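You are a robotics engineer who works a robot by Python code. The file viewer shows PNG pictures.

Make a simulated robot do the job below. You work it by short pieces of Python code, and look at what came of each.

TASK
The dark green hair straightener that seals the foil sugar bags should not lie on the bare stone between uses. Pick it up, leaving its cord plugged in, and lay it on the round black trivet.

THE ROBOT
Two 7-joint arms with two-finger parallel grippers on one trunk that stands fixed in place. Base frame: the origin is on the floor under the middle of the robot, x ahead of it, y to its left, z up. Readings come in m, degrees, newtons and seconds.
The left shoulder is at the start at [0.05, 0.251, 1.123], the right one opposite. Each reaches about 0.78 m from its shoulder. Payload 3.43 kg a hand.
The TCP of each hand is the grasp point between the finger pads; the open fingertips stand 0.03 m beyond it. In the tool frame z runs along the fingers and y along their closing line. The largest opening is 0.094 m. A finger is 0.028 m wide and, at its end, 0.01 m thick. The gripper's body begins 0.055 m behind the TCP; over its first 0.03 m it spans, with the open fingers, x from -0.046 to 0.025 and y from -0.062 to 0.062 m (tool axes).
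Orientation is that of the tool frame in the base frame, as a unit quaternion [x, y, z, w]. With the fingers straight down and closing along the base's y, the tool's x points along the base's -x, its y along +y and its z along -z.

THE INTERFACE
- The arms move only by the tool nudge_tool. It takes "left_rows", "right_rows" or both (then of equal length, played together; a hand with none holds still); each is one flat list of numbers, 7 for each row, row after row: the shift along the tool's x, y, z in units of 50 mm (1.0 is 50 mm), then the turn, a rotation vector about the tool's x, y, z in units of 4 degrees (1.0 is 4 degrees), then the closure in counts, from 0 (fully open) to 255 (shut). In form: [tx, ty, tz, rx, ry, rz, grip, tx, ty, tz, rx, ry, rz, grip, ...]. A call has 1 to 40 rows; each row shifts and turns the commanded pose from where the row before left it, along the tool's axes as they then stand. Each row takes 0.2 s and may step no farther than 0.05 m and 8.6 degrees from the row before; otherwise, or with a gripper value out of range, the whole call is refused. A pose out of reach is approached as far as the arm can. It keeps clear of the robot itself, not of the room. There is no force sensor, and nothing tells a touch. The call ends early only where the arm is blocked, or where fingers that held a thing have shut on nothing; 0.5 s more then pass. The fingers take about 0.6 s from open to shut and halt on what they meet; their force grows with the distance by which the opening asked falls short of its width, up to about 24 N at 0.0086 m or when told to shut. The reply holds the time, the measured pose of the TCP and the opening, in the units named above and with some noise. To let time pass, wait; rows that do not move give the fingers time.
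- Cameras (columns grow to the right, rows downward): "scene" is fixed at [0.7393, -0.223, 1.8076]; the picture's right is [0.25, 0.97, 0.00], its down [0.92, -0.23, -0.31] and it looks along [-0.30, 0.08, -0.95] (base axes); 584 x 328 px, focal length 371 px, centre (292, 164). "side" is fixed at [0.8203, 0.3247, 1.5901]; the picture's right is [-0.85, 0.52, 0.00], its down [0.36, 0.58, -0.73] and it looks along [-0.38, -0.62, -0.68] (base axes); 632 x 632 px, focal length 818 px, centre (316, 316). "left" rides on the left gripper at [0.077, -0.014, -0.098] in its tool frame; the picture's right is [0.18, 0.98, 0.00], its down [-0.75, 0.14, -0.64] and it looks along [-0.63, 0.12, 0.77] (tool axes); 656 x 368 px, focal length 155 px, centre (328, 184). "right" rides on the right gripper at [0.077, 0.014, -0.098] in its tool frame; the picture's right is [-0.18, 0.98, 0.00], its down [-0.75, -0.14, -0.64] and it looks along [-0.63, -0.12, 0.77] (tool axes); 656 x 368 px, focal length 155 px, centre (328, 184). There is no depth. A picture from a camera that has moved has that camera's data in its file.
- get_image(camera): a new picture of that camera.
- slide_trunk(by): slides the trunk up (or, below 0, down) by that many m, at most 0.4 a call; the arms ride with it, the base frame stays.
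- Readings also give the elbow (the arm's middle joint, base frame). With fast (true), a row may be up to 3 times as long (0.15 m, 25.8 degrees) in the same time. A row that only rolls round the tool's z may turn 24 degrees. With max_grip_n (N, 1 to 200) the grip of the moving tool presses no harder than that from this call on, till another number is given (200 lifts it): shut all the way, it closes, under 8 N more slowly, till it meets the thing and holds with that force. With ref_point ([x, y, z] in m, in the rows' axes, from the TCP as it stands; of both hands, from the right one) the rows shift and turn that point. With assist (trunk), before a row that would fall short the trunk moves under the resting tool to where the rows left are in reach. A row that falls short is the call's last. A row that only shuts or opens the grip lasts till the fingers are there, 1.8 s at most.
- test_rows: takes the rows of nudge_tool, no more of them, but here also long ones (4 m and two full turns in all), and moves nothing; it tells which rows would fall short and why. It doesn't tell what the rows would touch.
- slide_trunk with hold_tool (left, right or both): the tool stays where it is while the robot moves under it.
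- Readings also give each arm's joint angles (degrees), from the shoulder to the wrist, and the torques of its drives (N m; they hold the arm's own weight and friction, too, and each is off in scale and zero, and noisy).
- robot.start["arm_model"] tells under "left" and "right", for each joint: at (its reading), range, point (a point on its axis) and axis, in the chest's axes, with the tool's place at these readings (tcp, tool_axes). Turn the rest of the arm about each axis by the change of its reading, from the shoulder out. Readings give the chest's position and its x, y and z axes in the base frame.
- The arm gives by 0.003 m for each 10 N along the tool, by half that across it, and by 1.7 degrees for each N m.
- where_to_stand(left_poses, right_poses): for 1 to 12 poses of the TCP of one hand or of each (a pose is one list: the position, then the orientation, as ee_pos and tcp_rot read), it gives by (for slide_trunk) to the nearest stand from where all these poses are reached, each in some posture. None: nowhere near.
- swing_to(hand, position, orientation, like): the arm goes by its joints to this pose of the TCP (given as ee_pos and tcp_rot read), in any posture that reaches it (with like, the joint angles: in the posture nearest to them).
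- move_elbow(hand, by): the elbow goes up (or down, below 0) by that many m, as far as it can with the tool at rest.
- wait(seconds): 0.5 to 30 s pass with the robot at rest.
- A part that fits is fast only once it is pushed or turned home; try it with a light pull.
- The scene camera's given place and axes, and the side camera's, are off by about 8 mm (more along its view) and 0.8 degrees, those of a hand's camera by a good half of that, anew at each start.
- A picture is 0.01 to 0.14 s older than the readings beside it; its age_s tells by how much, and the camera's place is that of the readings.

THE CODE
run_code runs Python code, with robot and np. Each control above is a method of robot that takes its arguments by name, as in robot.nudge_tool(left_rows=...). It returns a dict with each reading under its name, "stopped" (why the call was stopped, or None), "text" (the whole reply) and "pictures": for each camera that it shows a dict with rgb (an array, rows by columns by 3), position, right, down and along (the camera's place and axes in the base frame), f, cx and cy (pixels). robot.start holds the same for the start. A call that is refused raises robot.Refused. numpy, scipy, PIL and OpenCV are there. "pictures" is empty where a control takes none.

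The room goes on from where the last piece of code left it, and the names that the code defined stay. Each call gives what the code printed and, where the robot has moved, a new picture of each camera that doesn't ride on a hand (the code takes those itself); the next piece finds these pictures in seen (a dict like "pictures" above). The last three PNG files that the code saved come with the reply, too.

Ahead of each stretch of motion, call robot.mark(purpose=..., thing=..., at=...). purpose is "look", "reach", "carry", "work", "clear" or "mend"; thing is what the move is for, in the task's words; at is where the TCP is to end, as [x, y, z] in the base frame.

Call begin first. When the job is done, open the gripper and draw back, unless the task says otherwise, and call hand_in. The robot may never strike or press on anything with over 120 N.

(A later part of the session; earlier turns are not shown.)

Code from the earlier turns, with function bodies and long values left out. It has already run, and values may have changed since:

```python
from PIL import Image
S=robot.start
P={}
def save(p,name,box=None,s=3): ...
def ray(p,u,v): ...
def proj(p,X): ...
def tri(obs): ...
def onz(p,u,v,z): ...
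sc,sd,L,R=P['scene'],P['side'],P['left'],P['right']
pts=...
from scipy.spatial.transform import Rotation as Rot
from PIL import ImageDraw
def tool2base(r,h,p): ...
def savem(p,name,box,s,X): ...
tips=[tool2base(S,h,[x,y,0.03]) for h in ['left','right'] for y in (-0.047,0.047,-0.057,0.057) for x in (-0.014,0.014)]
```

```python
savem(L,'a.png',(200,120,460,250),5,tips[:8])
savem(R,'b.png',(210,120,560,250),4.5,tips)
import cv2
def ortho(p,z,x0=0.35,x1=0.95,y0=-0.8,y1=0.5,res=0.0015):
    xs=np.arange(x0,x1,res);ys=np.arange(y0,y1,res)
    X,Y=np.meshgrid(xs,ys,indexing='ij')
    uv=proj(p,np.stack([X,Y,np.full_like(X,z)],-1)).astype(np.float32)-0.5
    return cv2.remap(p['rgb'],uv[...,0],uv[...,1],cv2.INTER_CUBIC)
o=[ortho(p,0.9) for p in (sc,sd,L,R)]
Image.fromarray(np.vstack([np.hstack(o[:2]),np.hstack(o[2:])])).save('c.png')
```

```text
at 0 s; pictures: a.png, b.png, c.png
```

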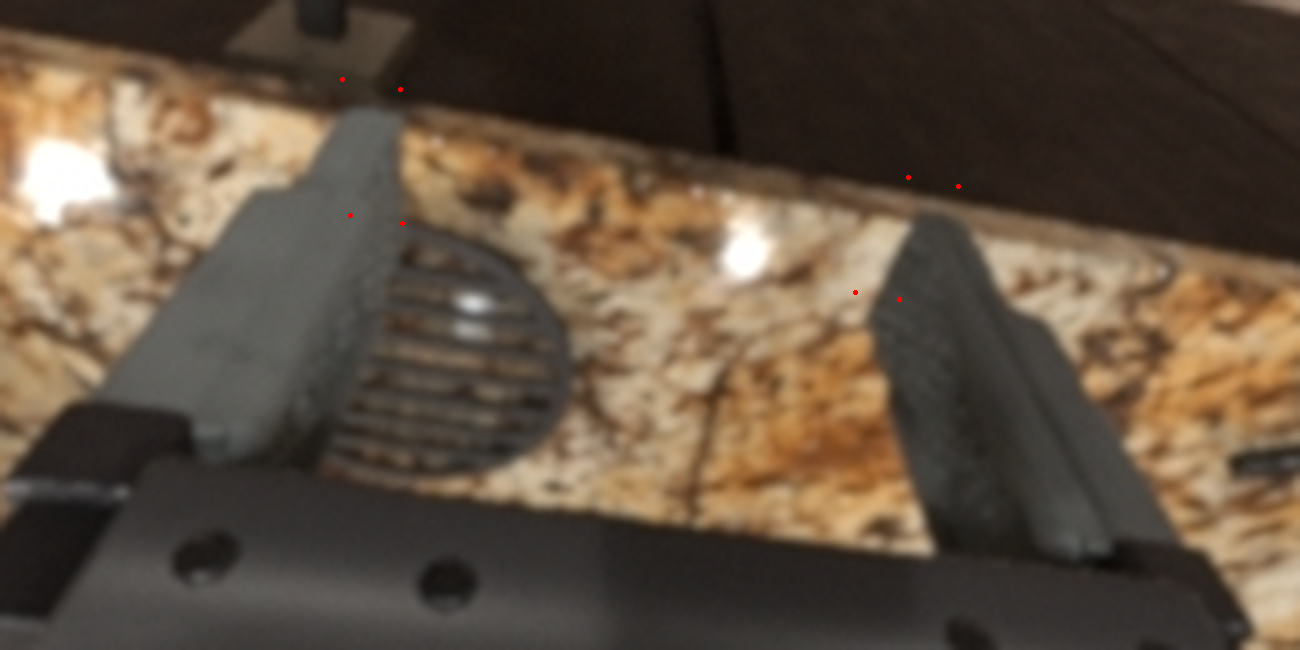

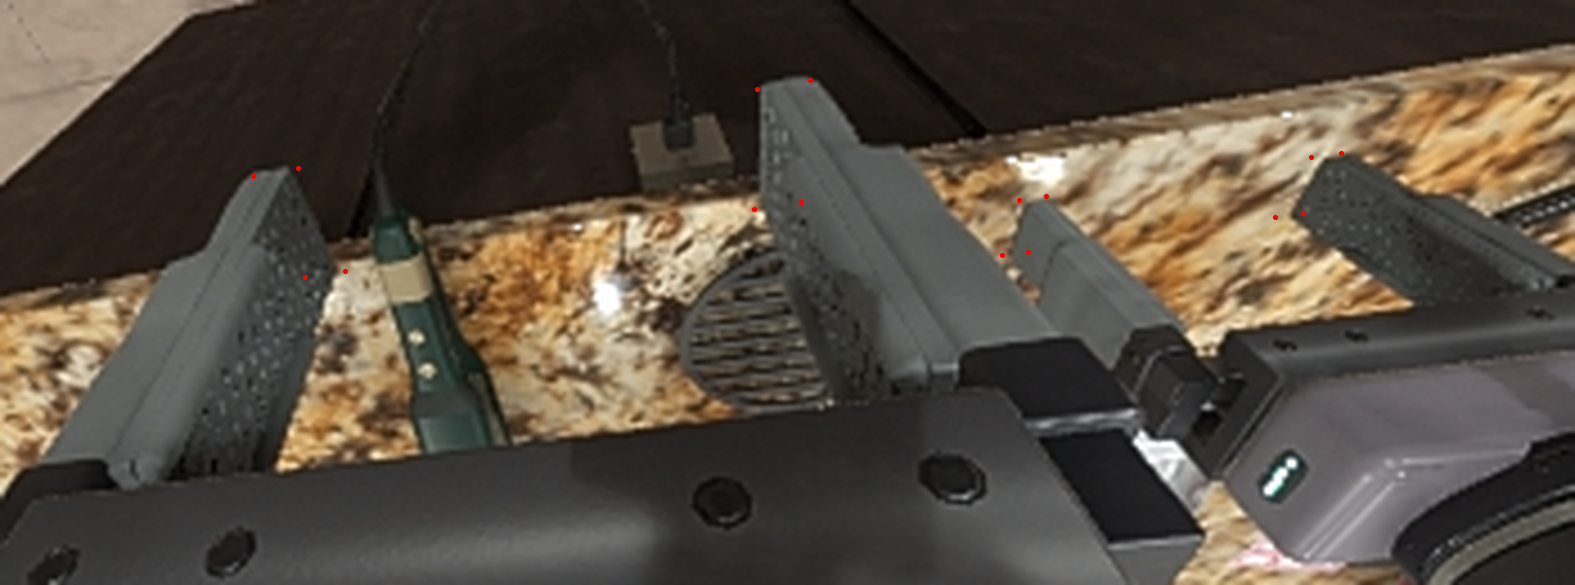

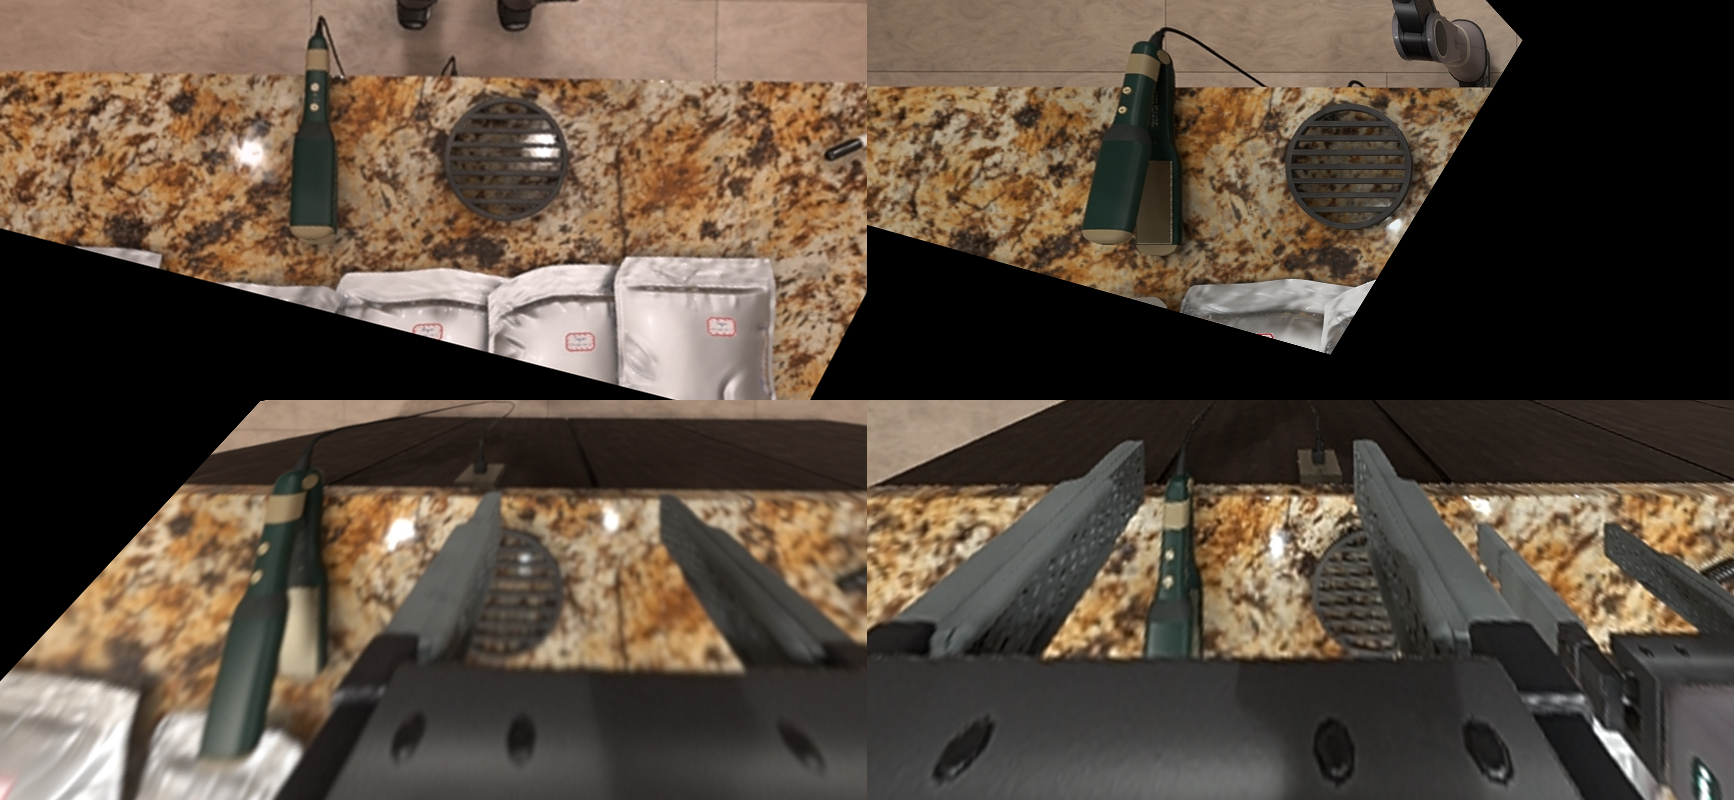

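```python
from scipy.optimize import least_squares
x0,y0,res=0.35,-0.8,0.0015
def g(im):
    a=cv2.cvtColor(im,cv2.COLOR_RGB2GRAY).astype(np.float32); return cv2.GaussianBlur(a,(0,0),1.0)
def match(pa,pb,z,hw=14,sr=30,step=18,th=0.75):
    A=g(ortho(pa,z));B=g(ortho(pb,z));out=[]
    for i in range(100,300,step):
        for j in range(hw+sr,A.shape[1]-hw-sr,step):
            T=A[i-hw:i+hw+1,j-hw:j+hw+1]
            if T.min()<2 or T.std()<12: continue
            if 275<j<352 and i<255: continue
            if np.hypot(i-157,j-505)<80: continue
            if i>245 and j>200: continue
            W=B[i-hw-sr:i+hw+sr+1,j-hw-sr:j+hw+sr+1]
            m=cv2.matchTemplate(W,T,cv2.TM_CCOEFF_NORMED)
            _,mx,_,(a,b)=cv2.minMaxLoc(m)
            if mx<th or a in(0,2*sr) or b in (0,2*sr): continue
            da=0.5*(m[b,a-1]-m[b,a+1])/(m[b,a-1]-2*mx+m[b,a+1]);db=0.5*(m[b-1,a]-m[b+1,a])/(m[b-1,a]-2*mx+m[b+1,a])
            Xa=[x0+i*res,y0+j*res,z];Xb=[x0+(i+b+db-sr)*res,y0+(j+a+da-sr)*res,z]
            out.append((proj(pa,Xa),proj(pb,Xb),mx,np.subtract(Xb,Xa)))
    return out
M={k:match(sc,P[k],0.91) for k in ['side','left','right']}
for k in M: print(k,len(M[k]),np.median([m[3] for m in M[k]],0),np.std([m[3] for m in M[k]],0))
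names=['scene','side','left','right']
def adj(p,q):
    r=Rot.from_rotvec(q[3:6]);o=dict(p);o['position']=p['position']+q[:3]
    for k in('right','down','along'):o[k]=r.apply(p[k])
    return o
known=[('side','left',-.013,-.047,470+237/6,220+729/6),('side','left',.013,-.047,470+378/6,220+660/6),('side','left',-.013,.047,470+725/6,220+1172/6),
('side','right',-.013,-.047,440+163/7,581/7),('side','right',.013,-.047,440+313/7,537/7),('side','right',-.013,.047,440+615/7,875/7),('side','right',-.012,.056,440+665/7,903/7),('side','right',.012,.056,440+820/7,848/7),
('scene','right',-.013,-.052,190+202/6,249/6),('scene','right',-.013,.052,190+526/6,183/6),('scene','left',-.013,-.052,190+962/6,586/6),('scene','left',-.013,.052,190+1243/6,521/6),
('left','left',.013,-.052,200+373/5,120+108/5),('left','left',.013,.052,200+940/5,120+213/5),('left','left',-.013,.047,200+870/5,120+318/5),
('right','right',.013,-.052,210+272/4.5,120+171/4.5),('right','right',.013,.052,210+787/4.5,120+79/4.5),('right','right',-.013,-.047,210+335/4.5,120+268/4.5),('right','right',-.013,.047,210+760/4.5,120+200/4.5),
('right','left',.013,-.052,210+1037/4.5,120+200/4.5),('right','left',.013,.052,210+1337/4.5,120+155/4.5),('right','left',-.013,.047,210+1292/4.5,120+213/4.5)]
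ties=[[('scene',226,189),('side',240.7,283.6),('left',70+234/5,40+551/5),('right',270+261/8,80+918/8)],
[('scene',228,200.5),('side',218,288.2),('left',70+269/5,40+627/5),('right',270+279/8,80+980/8)],
[('side',40+1147/4.5,250+200/4.5),('left',70+268/5,40+341/5)]]
def resid(x):
    C={n:adj(P[n],x[6*i:6*i+6]) for i,n in enumerate(names)};z=x[24];fl=x[25]
    r=[]
    for i,n in enumerate(names):
        s=1 if i<2 else 0.6
        r+=list(x[6*i:6*i+3]/(0.006*s))+list(x[6*i+3:6*i+6]/np.radians(0.6*s))
    r.append((fl-0.03)/0.002)
    for c,h,a,b,u,v in known: r+=list((proj(C[c],tool2base(S,h,[a,b,fl]))-[u,v])/1.2)
    for t in ties:
        obs=[(C[c],u,v) for c,u,v in t];X,_=tri(obs)
        for p,u,v in obs: r+=list((proj(p,X)-[u,v])/0.6)
    for k in M:
        for a,b,mx,_ in M[k]:
            e=(onz(C['scene'],*a,z)-onz(C[k],*b,z))[:2]/0.0015
            r+=list(e/np.sqrt(1+(e@e)/4))
    return np.array(r)
xx=np.zeros(26);xx[24]=0.91;xx[25]=0.03
Msave=M;M={};xx=least_squares(resid,xx,x_scale=0.01).x;M=Msave
sol=least_squares(resid,xx,x_scale=0.01);x=sol.x
print(x[:24].reshape(4,6),x[24:],sol.cost,len(sol.fun))
print(np.round(sol.fun[25:25+44+20],1))
C={n:adj(P[n],x[6*i:6*i+6]) for i,n in enumerate(names)};zc=x[24]
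for t in ties: print(tri([(C[c],u,v) for c,u,v in t]))
for k in M: print(k,np.percentile([np.linalg.norm(onz(C['scene'],*a,zc)-onz(C[k],*b,zc)) for a,b,_,_ in M[k]],[25,50,75,90]))
```

```text
side 168 [ 0.0212 -0.021   0.    ] [0.0175 0.0139 0.    ]
left 142 [0.0221 0.0035 0.    ] [0.0147 0.011  0.    ]
right 104 [0.0211 0.0016 0.    ] [0.0074 0.0091 0.    ]
[[ 0.004  -0.0008 -0.0042  0.0037 -0.0173  0.0157]
 [ 0.0013  0.0046 -0.0034  0.0114  0.0023  0.0009]
 [-0.0019 -0.0008 -0.0025 -0.0087  0.0003  0.0029]
 [ 0.0035  0.     -0.0004  0.0007  0.006  -0.0033]] [12.3908  0.0283] 844.354960000446 917
[ 1.2  0.9  0.4  1.4 -0.6 -0.7  1.1 -0.2 -0.2 -0.2  0.1 -0.6  0.3 -0.6
 -2.3  0.3  0.3 -0.3 -0.6  0.2 -0.  -0.5 -0.6  0.2  0.5  0.5  0.4 -0.3
 -0.7 -0.9 -0.4  0.3  0.2  0.5  0.6 -0.2 -0.2  0.2  0.5 -0.2  0.2 -0.1
 -0.6  0.1  0.4  0.1  0.2 -0.3 -0.   0.1 -0.2 -0.1  0.2  0.  -0.1 -0.3
 -0.1  0.3 -0.  -0.3  0.1  0.3 -0.4 -0.1]
(array([ 0.521 , -0.3207,  0.9641]), [array([0.2, 0.1]), array([ 0.1, -0.2]), array([-0.,  0.]), array([-0.1, -0.1])])
(array([ 0.5498, -0.3207,  0.9701]), [array([0.1, 0. ]), array([-0. , -0.2]), array([-0. ,  0.2]), array([-0. , -0.2])])
(array([ 0.4572, -0.3067,  0.9281]), [array([0.1, 0.2]), array([-0.2, -0.1])])
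side [ 9.1247 10.398  10.9322 11.2887]
left [13.8167 18.3383 22.5036 24.2074]
right [13.3269 14.0913 14.7268 15.373 ]
at 0 s; pictures: none, as the robot has not moved
```

```python
M={k:match(C['scene'],C[k],0.91,sr=8,th=0.78) for k in ['side','left','right']}
for k in M: print(k,len(M[k]),np.median([m[3] for m in M[k]],0),np.std([m[3] for m in M[k]],0))
x[24]=0.91
sol=least_squares(resid,x,x_scale=0.01);x=sol.x
print(x[:24].reshape(4,6),x[24:],sol.cost,len(sol.fun))
print(np.round(sol.fun[25:25+44+20],1))
C={n:adj(P[n],x[6*i:6*i+6]) for i,n in enumerate(names)};zc=x[24];cal=x.copy()
print('sd z',np.sqrt(np.linalg.inv(sol.jac.T@sol.jac)[24,24]))
for t in ties: print(tri([(C[c],u,v) for c,u,v in t]))
for k in M: print(k,np.percentile([np.linalg.norm(onz(C['scene'],*a,zc)-onz(C[k],*b,zc)) for a,b,_,_ in M[k]],[25,50,75,90]))
# trivet rim (outer top edge)
rim_sd=[(180+u/5,410+v/5) for u,v in [(92,550),(580,126),(1050,510),(300,222),(850,196),(150,365),(1000,352),(570,948),(250,848),(900,830)]]
rim_in=[(180+u/5,410+v/5) for u,v in [(136,550),(1005,510),(570,905),(520,158),(640,160),(870,260)]]
rim_sc=[(180+u/5,120+v/5) for u,v in [(655,415),(1025,415),(835,231),(845,601)]]
def rr(q):
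    r=[np.linalg.norm(onz(C['side'],u,v,q[2])[:2]-q[:2])-q[3] for u,v in rim_sd]
    r+=[np.linalg.norm(onz(C['side'],u,v,q[2])[:2]-q[:2])-q[4] for u,v in rim_in]
    r+=[np.linalg.norm(onz(C['scene'],u,v,q[2])[:2]-q[:2])-q[3] for u,v in rim_sc]
    return r
t=least_squares(rr,[0.6,-0.05,0.93,0.09,0.08]);print(t.x,t.fun)
triv=t.x
s1=lambda u,v:(C['side'],40+u/4.5,250+v/4.5)
c1=lambda u,v:(C['scene'],200+u/8,140+v/8)
l1=lambda u,v:(C['left'],70+u/5,40+v/5)
r1=lambda u,v:(C['right'],270+u/8,80+v/8)
print('tipU',tri([c1(340,1140),s1(85,378)]))
print('relief',tri([c1(174,90),s1(1255,148)]))
print('plate near +y',tri([s1(665,428),l1(500,678)]))
print('plate far +y',tri([s1(220,608),l1(590,845)]))
print('cap corner +y',tri([s1(196,445),c1(445,1052)]))
for n,(u,v,z) in dict(bandL=(155,325,.945),bandR=(255,310,.945),neckL=(183,565,.96),neckR=(290,545,.96),wideL=(166,645,.965),wideR=(345,615,.965),tipL=(220,1095,.99),tipR=(440,1048,.99),end=(180,160,.935)).items(): print(n,onz(*c1(u,v),z))
print('edge',onz(*s1(1040,295),zc),onz(*s1(1305,603),zc),onz(C['side'],500,587,zc))
print('lowtip',onz(*s1(118,590),zc+0.014))
print('bag',[onz(C['scene'],180+u/5,120+v/5,zc+0.01) for u,v in [(450,890),(750,795),(960,770),(1060,705),(1200,655)]])
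print('plug',tri([l1(972,415),r1(727,560)]))
print('loop',tri([l1(1108,160),r1(500,125)]))
```

```text
side 153 [0.0006 0.0034 0.    ] [0.0004 0.0016 0.    ]
left 112 [-0.0008  0.0001  0.    ] [0.0032 0.0023 0.    ]
right 95 [-0.0005  0.0008  0.    ] [0.002  0.0021 0.    ]
[[ 0.0028 -0.0006 -0.0046  0.0027 -0.0197  0.0158]
 [-0.0008  0.0061 -0.0032  0.0079 -0.0023  0.0011]
 [-0.0023 -0.0012 -0.0012 -0.0113  0.0032  0.0087]
 [ 0.003   0.0009 -0.0003 -0.0038  0.0042 -0.003 ]] [0.9098 0.0287] 45.63122393344932 809
[ 1.5  0.9  0.7  1.4 -0.2 -0.9  0.8  0.  -0.4 -0.  -0.1 -0.7  0.1 -0.7
 -2.4  0.1  0.4 -0.7 -0.4 -0.2  0.2 -0.9 -0.4 -0.2  1.3  0.4 -0.1 -0.1
 -1.1 -0.9 -0.3  0.1 -0.2  0.6  0.6 -0.5 -0.6  0.2  0.6 -0.1  0.4  0.1
 -0.5  0.3  0.2  0.  -0.  -0.  -0.2 -0.3 -0.1  0.1  0.  -0.1 -0.2  0.1
 -0.5 -0.   0.1 -0.1  0.1 -0.  -0.  -0.1]
sd z 0.0017639503697065152
(array([ 0.522 , -0.3213,  0.9651]), [array([0.1, 0. ]), array([-0., -0.]), array([-0.1, -0.2]), array([-0.,  0.])])
(array([ 0.5508, -0.3213,  0.9711]), [array([ 0., -0.]), array([-0.1,  0.1]), array([-0.3, -0. ]), array([ 0.1, -0.1])])
(array([ 0.4582, -0.3076,  0.9292]), [array([ 0., -0.]), array([-0., -0.])])
side [0.0001 0.0002 0.0003 0.0004]
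left [0.0002 0.0004 0.0006 0.0009]
right [0.0002 0.0003 0.0004 0.0014]
[ 0.6102 -0.0477  0.9264  0.089   0.0813] [ 0.001   0.0006  0.0003 -0.003   0.001  -0.0008 -0.0001 -0.0003  0.0004
 -0.0003  0.0005 -0.0005 -0.0006  0.001   0.0004 -0.0009 -0.0002 -0.0002
  0.0006  0.001 ]
tipU (array([ 0.7325, -0.3212,  0.9911]), [array([-0. , -0.3]), array([-0.5,  0.1])])
relief (array([ 0.4141, -0.3202,  0.9194]), [array([-0. ,  0.9]), array([ 1.6, -0.7])])
plate near +y (array([ 0.6039, -0.2978,  0.9264]), [array([0.3, 0.7]), array([-0.5,  0.1])])
plate far +y (array([ 0.7206, -0.2977,  0.9275]), [array([0.1, 0.2]), array([-0.1,  0. ])])
cap corner +y (array([ 0.7173, -0.2904,  0.9881]), [array([-0.3,  0.1]), array([-0. , -0.2])])
bandL [ 0.4929 -0.3356  0.945 ]
bandR [ 0.4952 -0.3058  0.945 ]
neckL [ 0.5687 -0.3383  0.96  ]
neckR [ 0.57   -0.3075  0.96  ]
wideL [ 0.591  -0.3464  0.965 ]
wideR [ 0.5942 -0.2957  0.965 ]
tipL [ 0.7147 -0.3498  0.99  ]
tipR [ 0.7164 -0.2914  0.99  ]
end [ 0.4404 -0.3203  0.935 ]
edge [ 0.4912 -0.3083  0.9098] [ 0.4892 -0.178   0.9098] [0.4883 0.1062 0.9098]
lowtip [ 0.739  -0.3199  0.9238]
bag [array([ 0.7789, -0.2764,  0.9198]), array([ 0.7708, -0.1348,  0.9198]), array([ 0.7824, -0.0384,  0.9198]), array([0.7655, 0.015 , 0.9198]), array([0.7591, 0.0855, 0.9198])]
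plug (array([ 0.4838, -0.1135,  0.8123]), [array([-0.1,  0.2]), array([ 0. , -0.2])])
loop (array([ 0.4417, -0.1948,  0.0217]), [array([ 0.3, -0.7]), array([-0.1,  0.6])])
at 0 s; pictures: none, as the robot has not moved
```

```python
Rd=Rot.from_quat([0,1,0,0])
def mkrows(p0,pts,grips,R0=Rd,R1=Rd):
    rows=[];p=np.array(p0,float);Rc=R0;n=len(pts);dv=(R0.inv()*R1).as_rotvec()/n
    grips=np.broadcast_to(grips,(n,))
    for q,gp in zip(pts,grips):
        rows+=list(Rc.inv().apply(np.array(q)-p)/0.05)+list(np.degrees(dv)/4)+[float(gp)]
        p=np.array(q);Rc=Rc*Rot.from_rotvec(dv)
    return [float(a) for a in rows]
from math import comb
def bez(cp,n):
    cp=np.array(cp,float);k=len(cp)-1;t=np.linspace(0,1,400)
    B=sum(comb(k,i)*(t**i*(1-t)**(k-i))[:,None]*cp[i] for i in range(k+1))
    s=np.r_[0,np.cumsum(np.linalg.norm(np.diff(B,axis=0),axis=1))];u=np.arange(1,n+1)/n;u=(3*u**2-2*u**3)*s[-1]
    return [np.array([np.interp(a,s,B[:,j]) for j in range(3)]) for a in u]
p0=np.array([0.2808,-0.194,1.2197])
pre=np.array([0.552,-0.321,1.035]);gr=np.array([0.552,-0.321,0.944]);pl=np.array([0.552,-0.048,0.961])
A=bez([p0,[0.50,-0.321,1.17],pre],14)
rows=mkrows(p0,A+bez([pre,gr],5)+bez([gr,gr+[0,0,.05]],3)+bez([gr+[0,0,.05],pl+[0,0,.035]],10)+[pl],0)
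print(robot.test_rows(right_rows=rows)['text'])
```

```text
every row is in reach
at 0 s; pictures: scene, side
```

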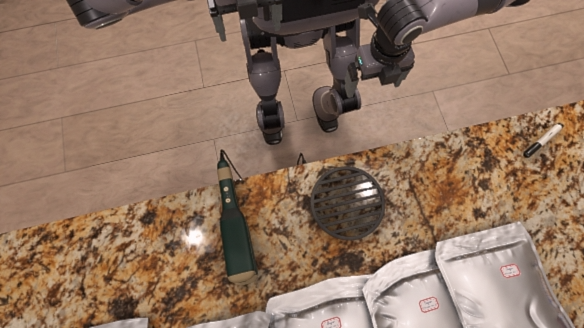

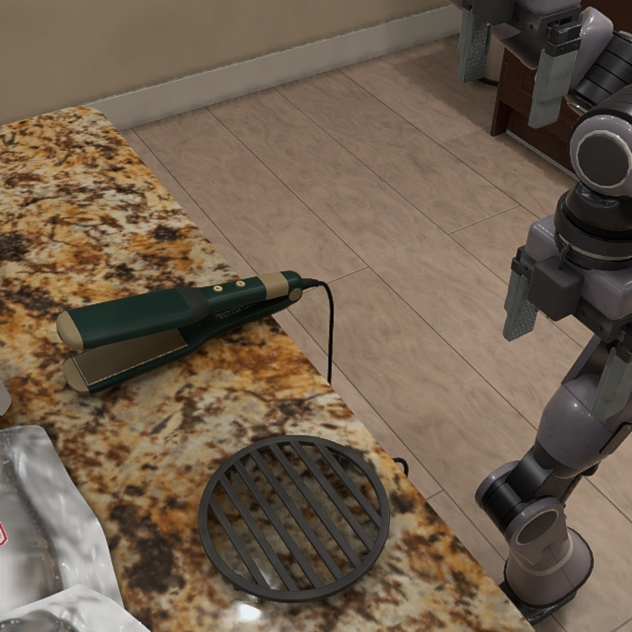

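```python
robot.mark(purpose='reach',thing='dark green hair straightener',at=gr.tolist())
r=robot.nudge_tool(right_rows=mkrows(p0,A,70))
print(r['text'])
def cam(n,r=None):
    q=robot.get_image(camera=n);p=q['pictures'][n];i=names.index(n);return adj(p,cal[6*i:6*i+6])
R2=cam('right');sd2=cam('side')
marks=[[0.522,-0.3213,0.9651],[0.5508,-0.3213,0.9711],[0.4582,-0.3076,0.9292]]
tp=[tool2base(r,'right',[a,y,0.029]) for y in (-r['right_gripper_width']/2,r['right_gripper_width']/2) for a in (-0.013,0.013)]
savem(R2,'a.png',(180,20,480,260),4,marks+tp)
savem(sd2,'b.png',(40,80,360,420),3.5,marks+tp)
```

```text
clock: 3.2
left_ee_pos: [0.4015, 0.0407, 1.1128]
left_tcp_rot: [-0.001, 1.0, 0.001, 0.0]
left_gripper_width: 0.0941
left_joint angles: [112.9, 14.8, -84.5, 88.2, -67.9, 101.4, -103.3]
left_joint torques: [12.43, 0.46, 4.75, -3.01, -0.02, 0.08, 0.0]
left_elbow: [0.3174, 0.3055, 1.2417]
right_ee_pos: [0.553, -0.321, 1.0344]
right_tcp_rot: [0.0, 1.0, 0.0, -0.001]
right_gripper_width: 0.0682
right_joint angles: [110.7, 38.2, -107.9, 64.1, -73.4, 92.9, -156.2]
right_joint torques: [13.04, -1.42, 5.5, -1.91, 0.01, -0.04, 0.0]
right_elbow: [0.2829, -0.4202, 1.2025]
right joints allow a turn about the tool's z of: [330.0, -10.0]
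trunk travel left (down, up): [-0.339, 0.093]
chest position: [-0.0004, 0.0009, 1.1236]
chest axes: [[1.0, 0.0, 0.0], [0.0, 1.0, 0.0], [0.0, 0.0, 1.0]]
at 3 s; pictures: scene, side, a.png, b.png
```

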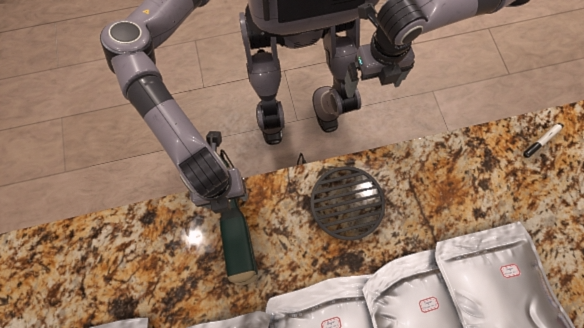

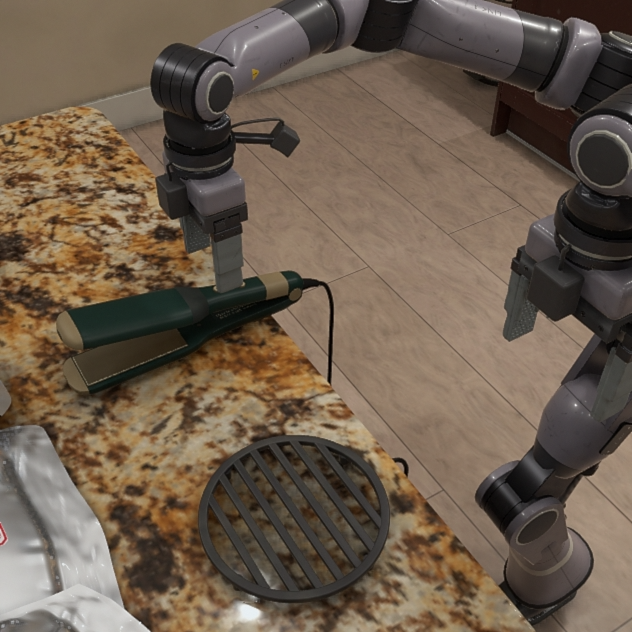

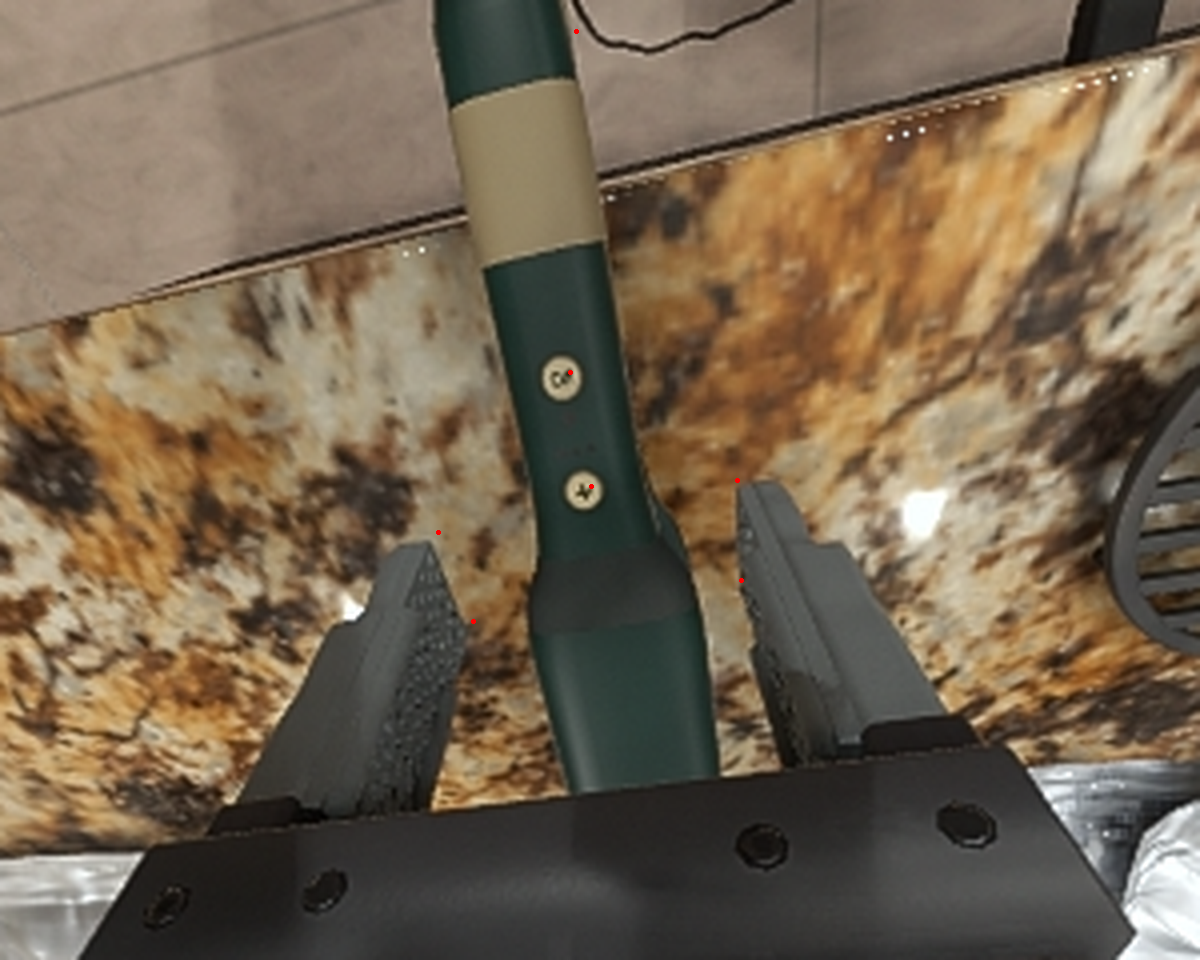

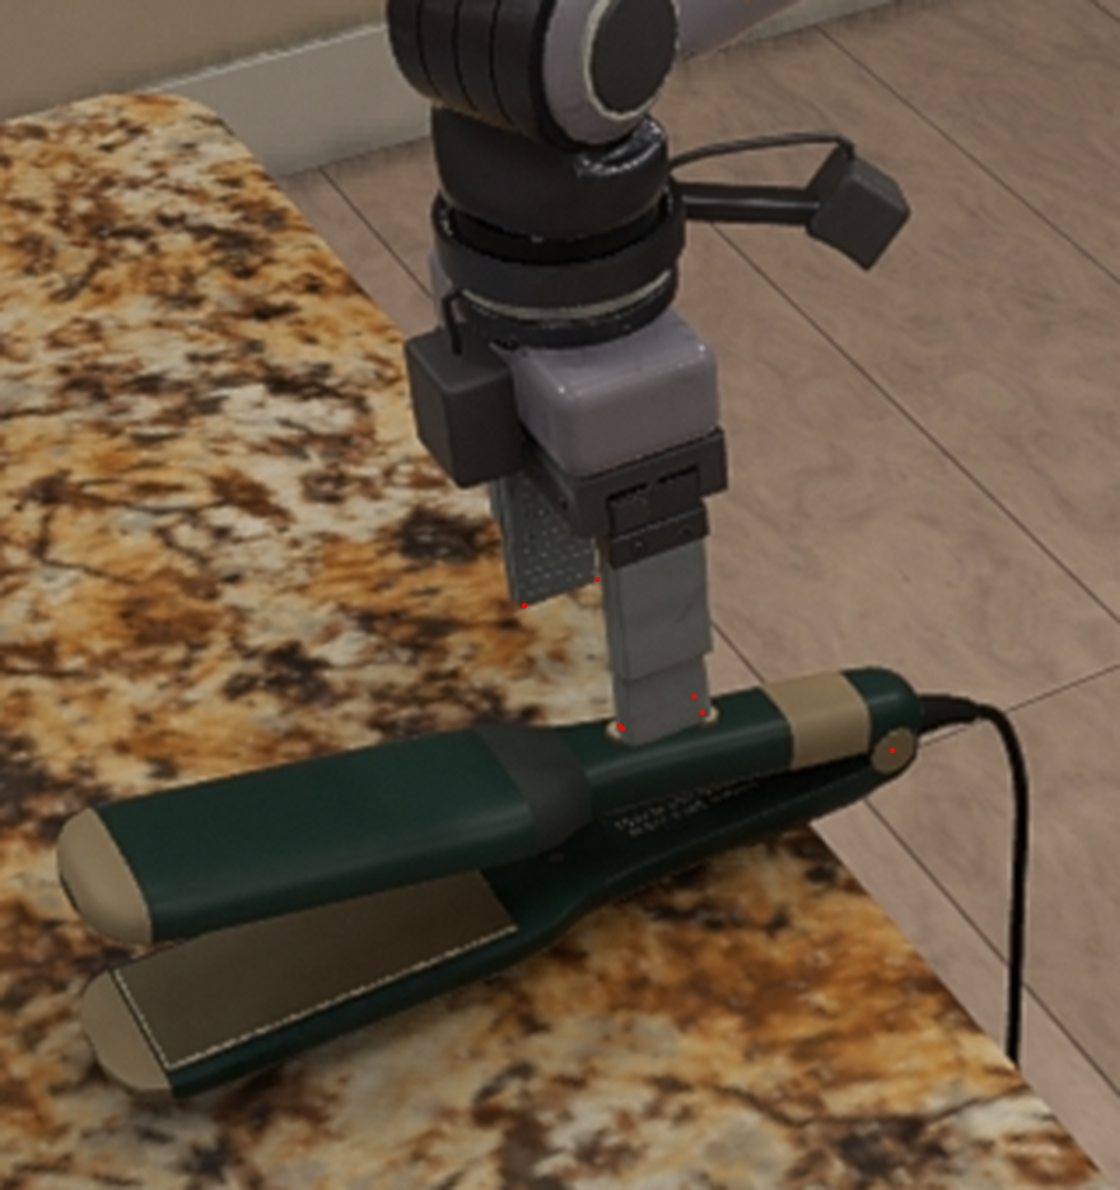

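```python
gr=np.array([0.5515,-0.3218,0.9445])
rows=mkrows(pre,bez([pre,gr],6),70)+[0,0,0,0,0,0,255]
r=robot.nudge_tool(right_rows=rows)
print(r['text']);rg=r
R3=cam('right');sd3=cam('side');L3=cam('left')
savem(R3,'a.png',(130,0,530,280),3,marks[:2])
savem(sd3,'b.png',(40,160,360,420),4,marks)
savem(L3,'c.png',(20,20,280,250),4,marks)
```

```text
clock: 5.9
left_ee_pos: [0.4015, 0.0407, 1.1128]
left_tcp_rot: [-0.001, 1.0, 0.001, 0.0]
left_gripper_width: 0.0941
left_joint angles: [112.9, 14.8, -84.5, 88.2, -67.9, 101.5, -103.3]
left_joint torques: [12.29, 1.09, 3.95, -2.88, -0.01, 0.08, -0.07]
left_elbow: [0.3174, 0.3055, 1.2417]
right_ee_pos: [0.5524, -0.3224, 0.9437]
right_tcp_rot: [0.0, 1.0, 0.001, 0.001]
right_gripper_width: 0.0411
right_joint angles: [101.7, 40.6, -109.1, 68.6, -77.4, 82.7, -154.2]
right_joint torques: [13.08, -0.73, 5.58, -1.22, 0.0, 0.04, 0.05]
right_elbow: [0.2835, -0.4253, 1.1662]
right joints allow a turn about the tool's z of: [330.0, -10.0]
trunk travel left (down, up): [-0.339, 0.093]
chest position: [-0.0004, 0.0009, 1.1236]
chest axes: [[1.0, 0.0, 0.0], [0.0, 1.0, 0.0], [0.0, 0.0, 1.0]]
at 6 s; pictures: scene, side, a.png, b.png, c.png
```

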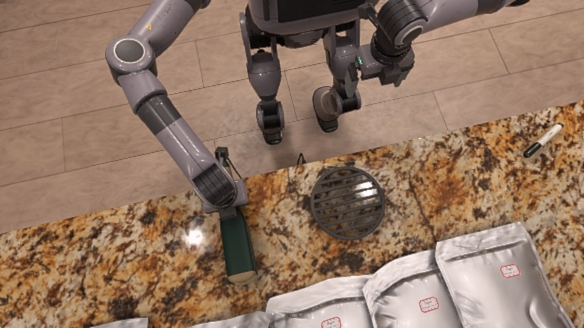

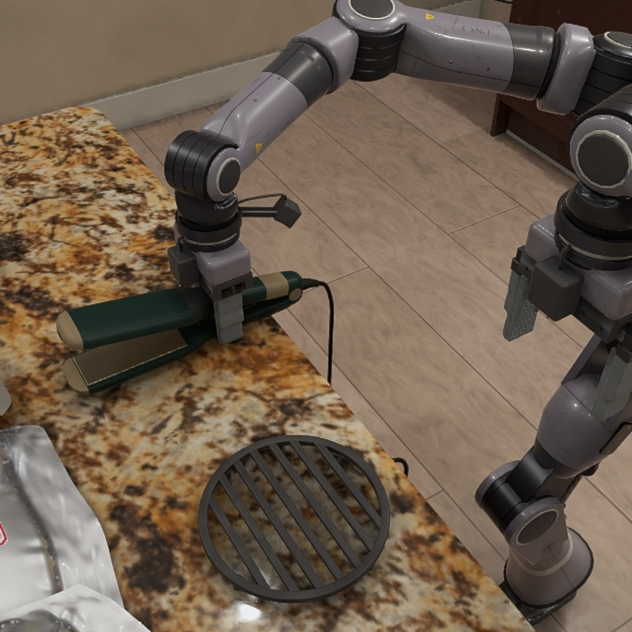

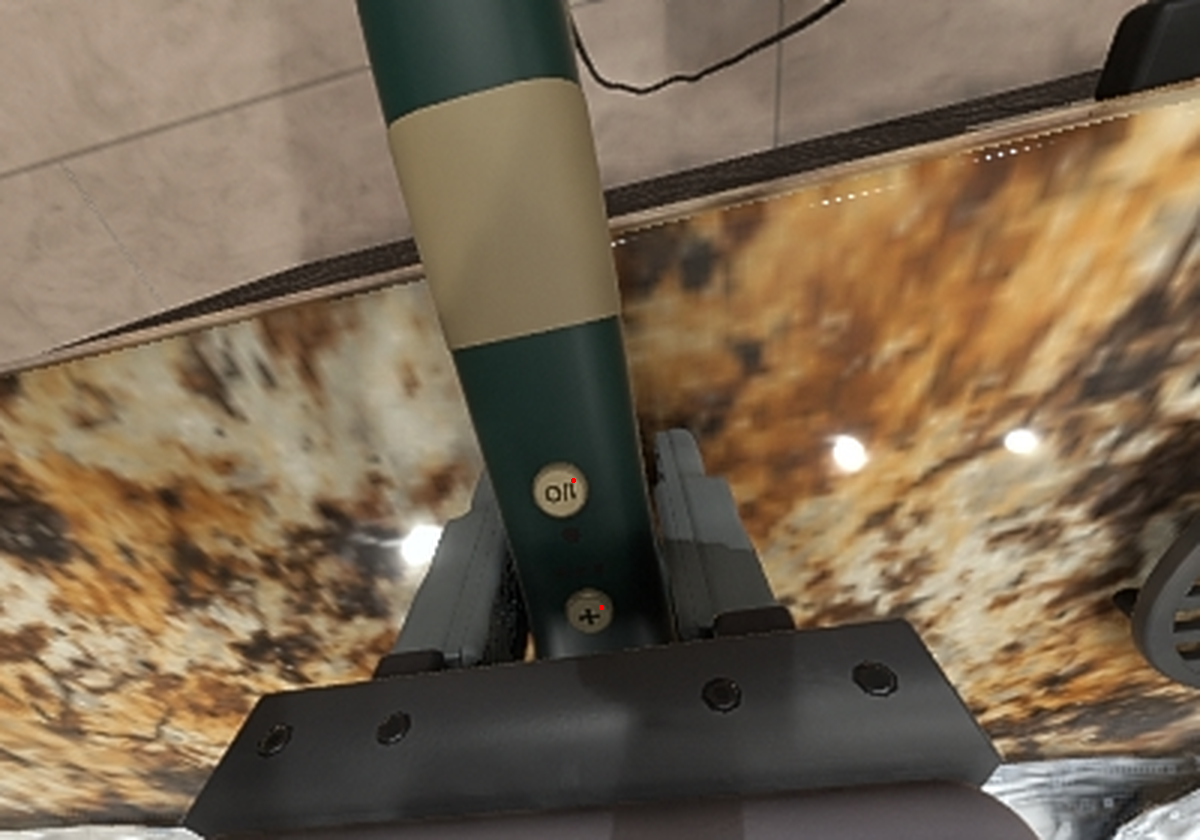

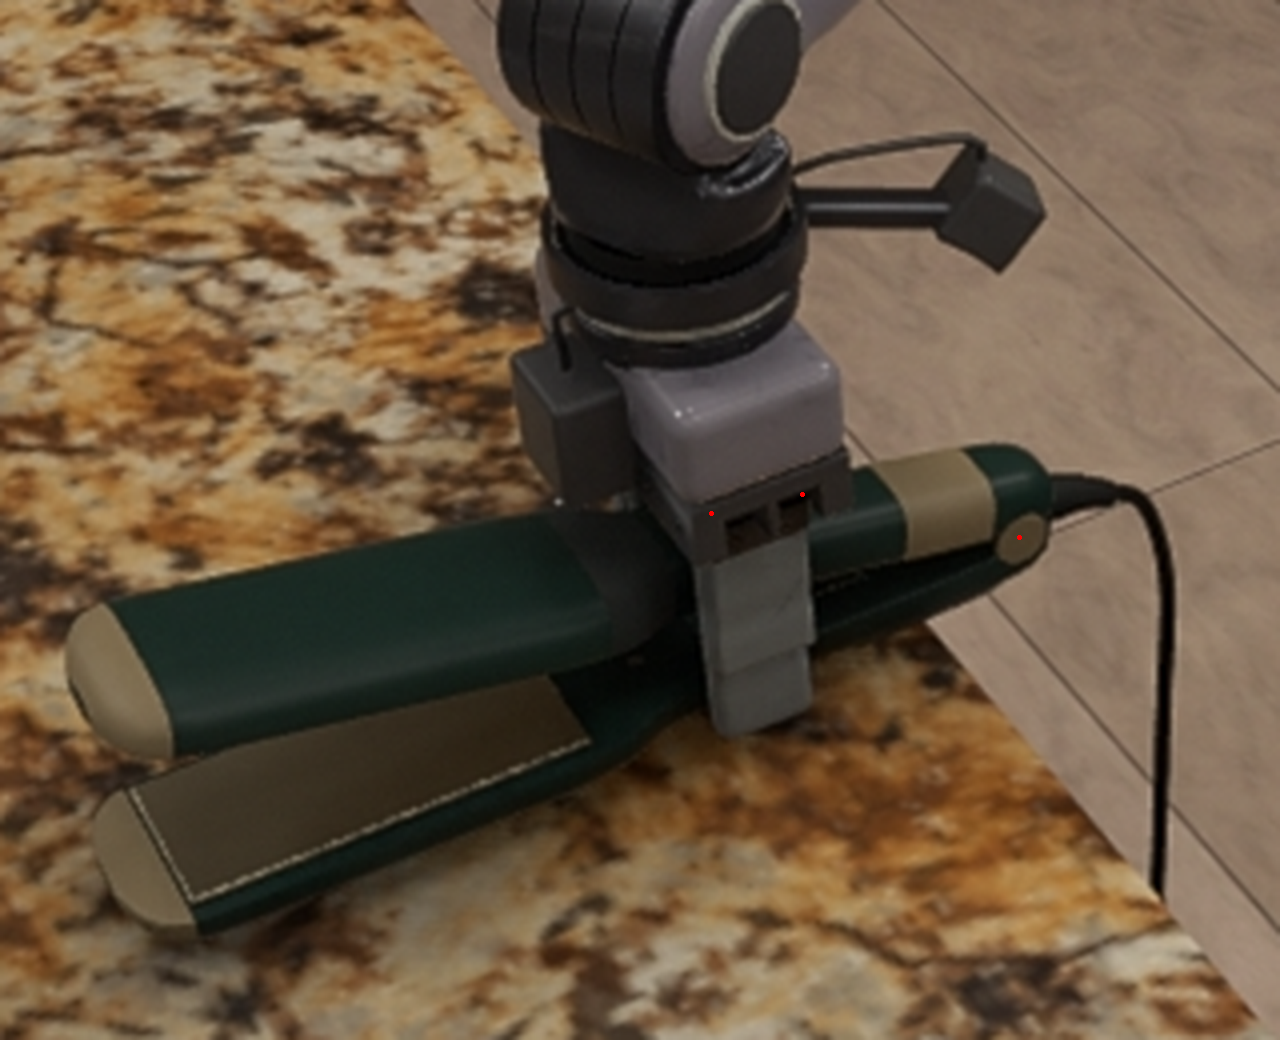

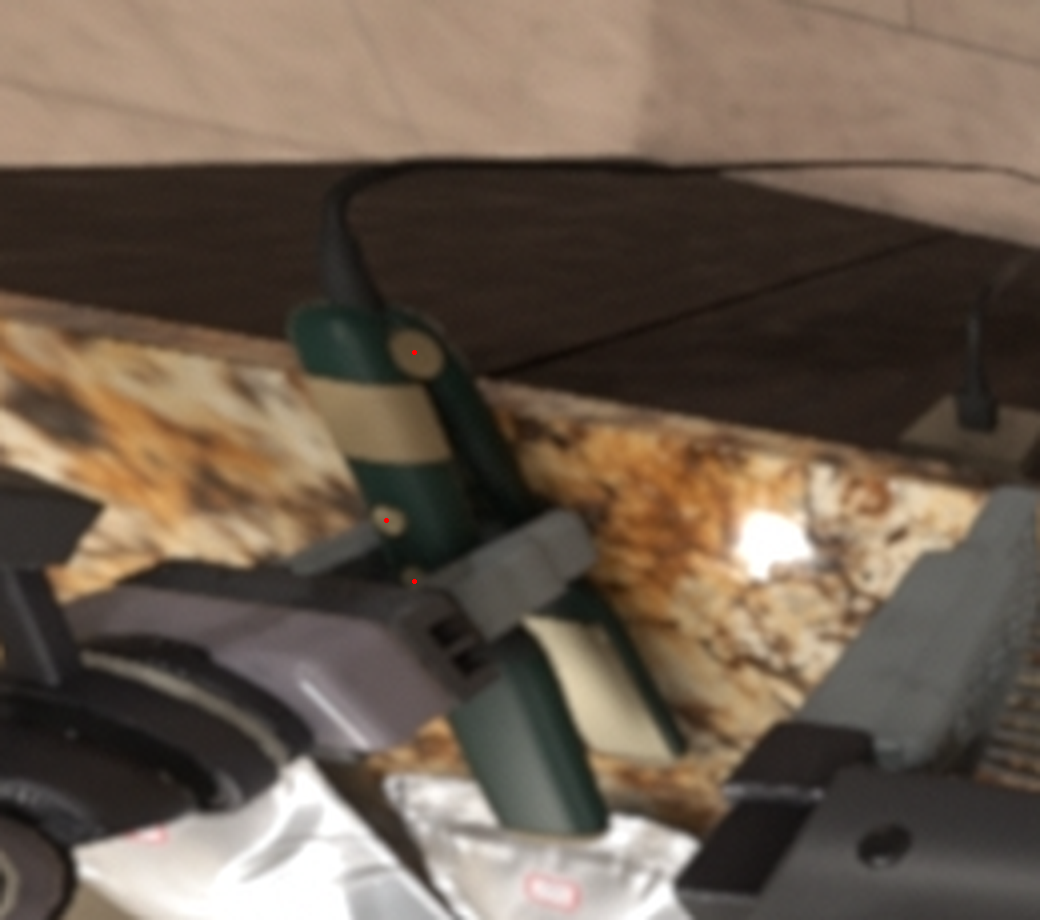

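```python
q=robot.get_image(camera='right');print(q['text'])
R4=cam('right')
save(R4,'a.png',(250,130,410,250),8)
save(cam('side'),'b.png',(160,280,280,370),10)
for u,v,z in [(540,557,.962),(653,535,.962),(530,630,.968),(700,605,.968),(483,268,.948),(606,243,.948),(535,500,.96),(643,480,.96),(660,503,.922),(685,550,.922),(640,450,.922)]:
    print(onz(R2,180+u/4,20+v/4,z))
```

```text
taken
[ 0.575  -0.3427  0.962 ]
[ 0.5738 -0.3065  0.962 ]
[ 0.5983 -0.3515  0.968 ]
[ 0.5985 -0.2946  0.968 ]
[ 0.4976 -0.3397  0.948 ]
[ 0.4981 -0.3078  0.948 ]
[ 0.5567 -0.3399  0.96  ]
[ 0.5564 -0.3071  0.96  ]
[ 0.5834 -0.3022  0.922 ]
[ 0.6048 -0.295   0.922 ]
[ 0.5624 -0.3067  0.922 ]
at 6 s; pictures: a.png, b.png
```

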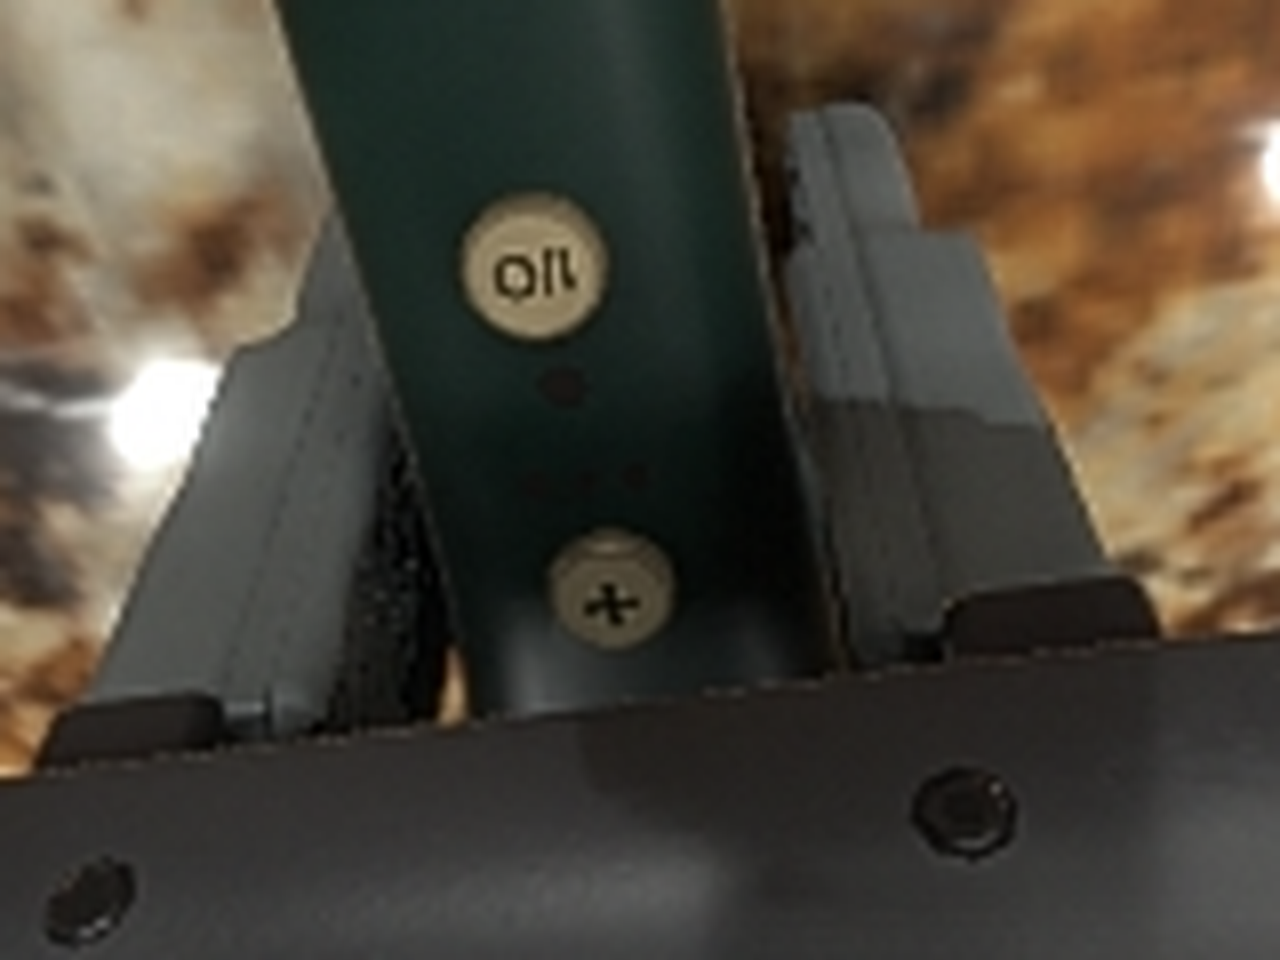

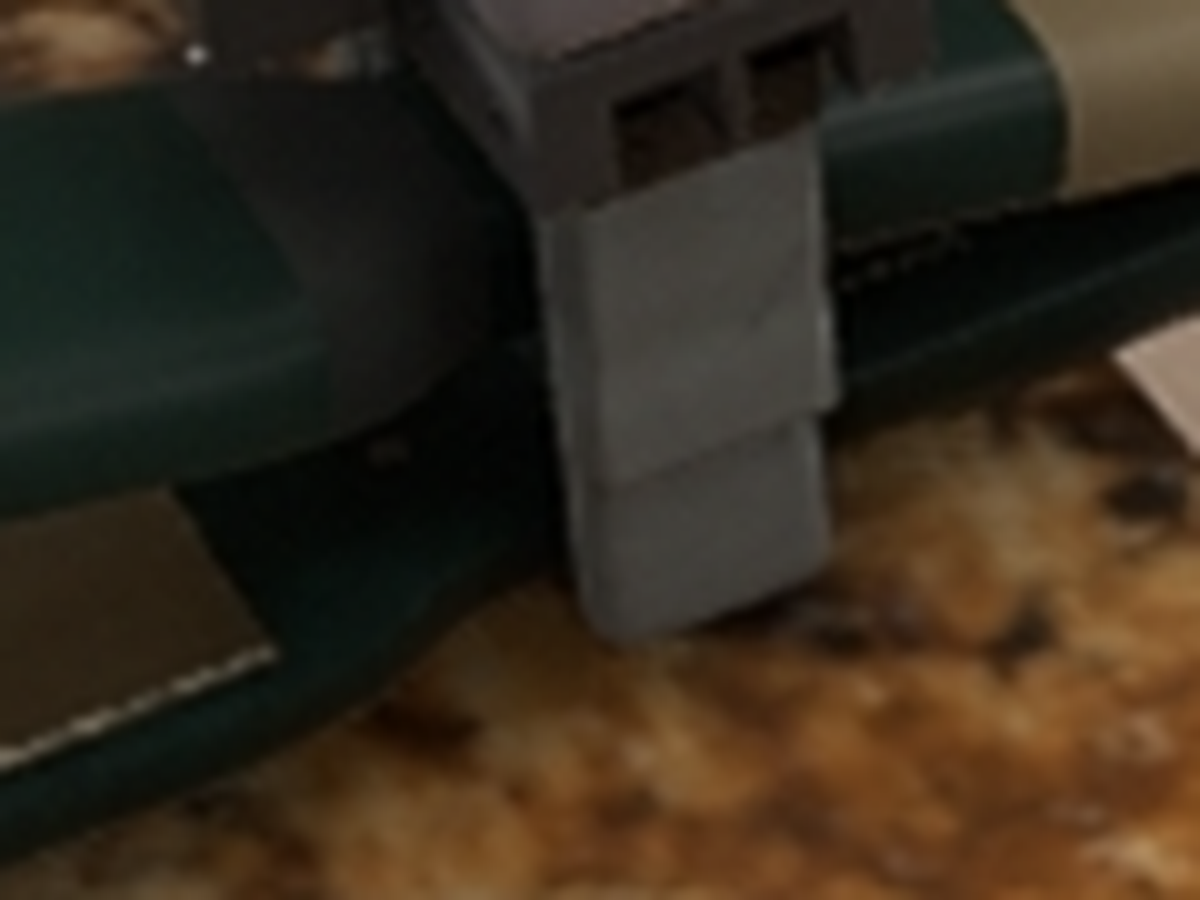

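```python
pl=np.array([0.5535,-0.048,0.9445+0.0166])
robot.mark(purpose='carry',thing='dark green hair straightener',at=pl.tolist())
up=gr+[0,0.004,0.04]
r=robot.nudge_tool(right_rows=mkrows(gr,bez([gr,gr+[0,0,0.025],up],5),255))
print(r['text'])
d=np.array(r['right_ee_pos'])-rg['right_ee_pos']
marks2=np.array(marks+[[0.7206,-0.2977,0.9275],[0.7173,-0.2904,0.9881]])
savem(cam('right'),'a.png',(130,0,530,280),3,marks2[:2]+d)
savem(cam('side'),'b.png',(30,140,360,420),4,marks2+d)
savem(cam('left'),'c.png',(0,20,280,280),4,marks2+d)
```

```text
clock: 7.4
left_ee_pos: [0.4018, 0.0405, 1.1127]
left_tcp_rot: [-0.001, 1.0, 0.001, 0.0]
left_gripper_width: 0.0941
left_joint angles: [112.9, 14.8, -84.5, 88.2, -67.9, 101.5, -103.3]
left_joint torques: [12.11, 0.98, 4.47, -2.9, 0.01, 0.03, 0.02]
left_elbow: [0.3174, 0.3055, 1.2417]
right_ee_pos: [0.5523, -0.3173, 0.9833]
right_tcp_rot: [-0.001, 1.0, 0.001, -0.002]
right_gripper_width: 0.0411
right_joint angles: [105.3, 39.6, -107.4, 67.6, -76.2, 87.8, -154.1]
right_joint torques: [15.69, -1.43, 6.96, -1.8, 0.05, 0.01, 0.06]
right_elbow: [0.2824, -0.4275, 1.1837]
right joints allow a turn about the tool's z of: [330.0, -10.0]
trunk travel left (down, up): [-0.339, 0.093]
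chest position: [-0.0001, 0.0007, 1.1235]
chest axes: [[1.0, 0.0, -0.0004], [0.0, 1.0, 0.0002], [0.0004, -0.0002, 1.0]]
at 9 s; pictures: scene, side, a.png, b.png, c.png
```

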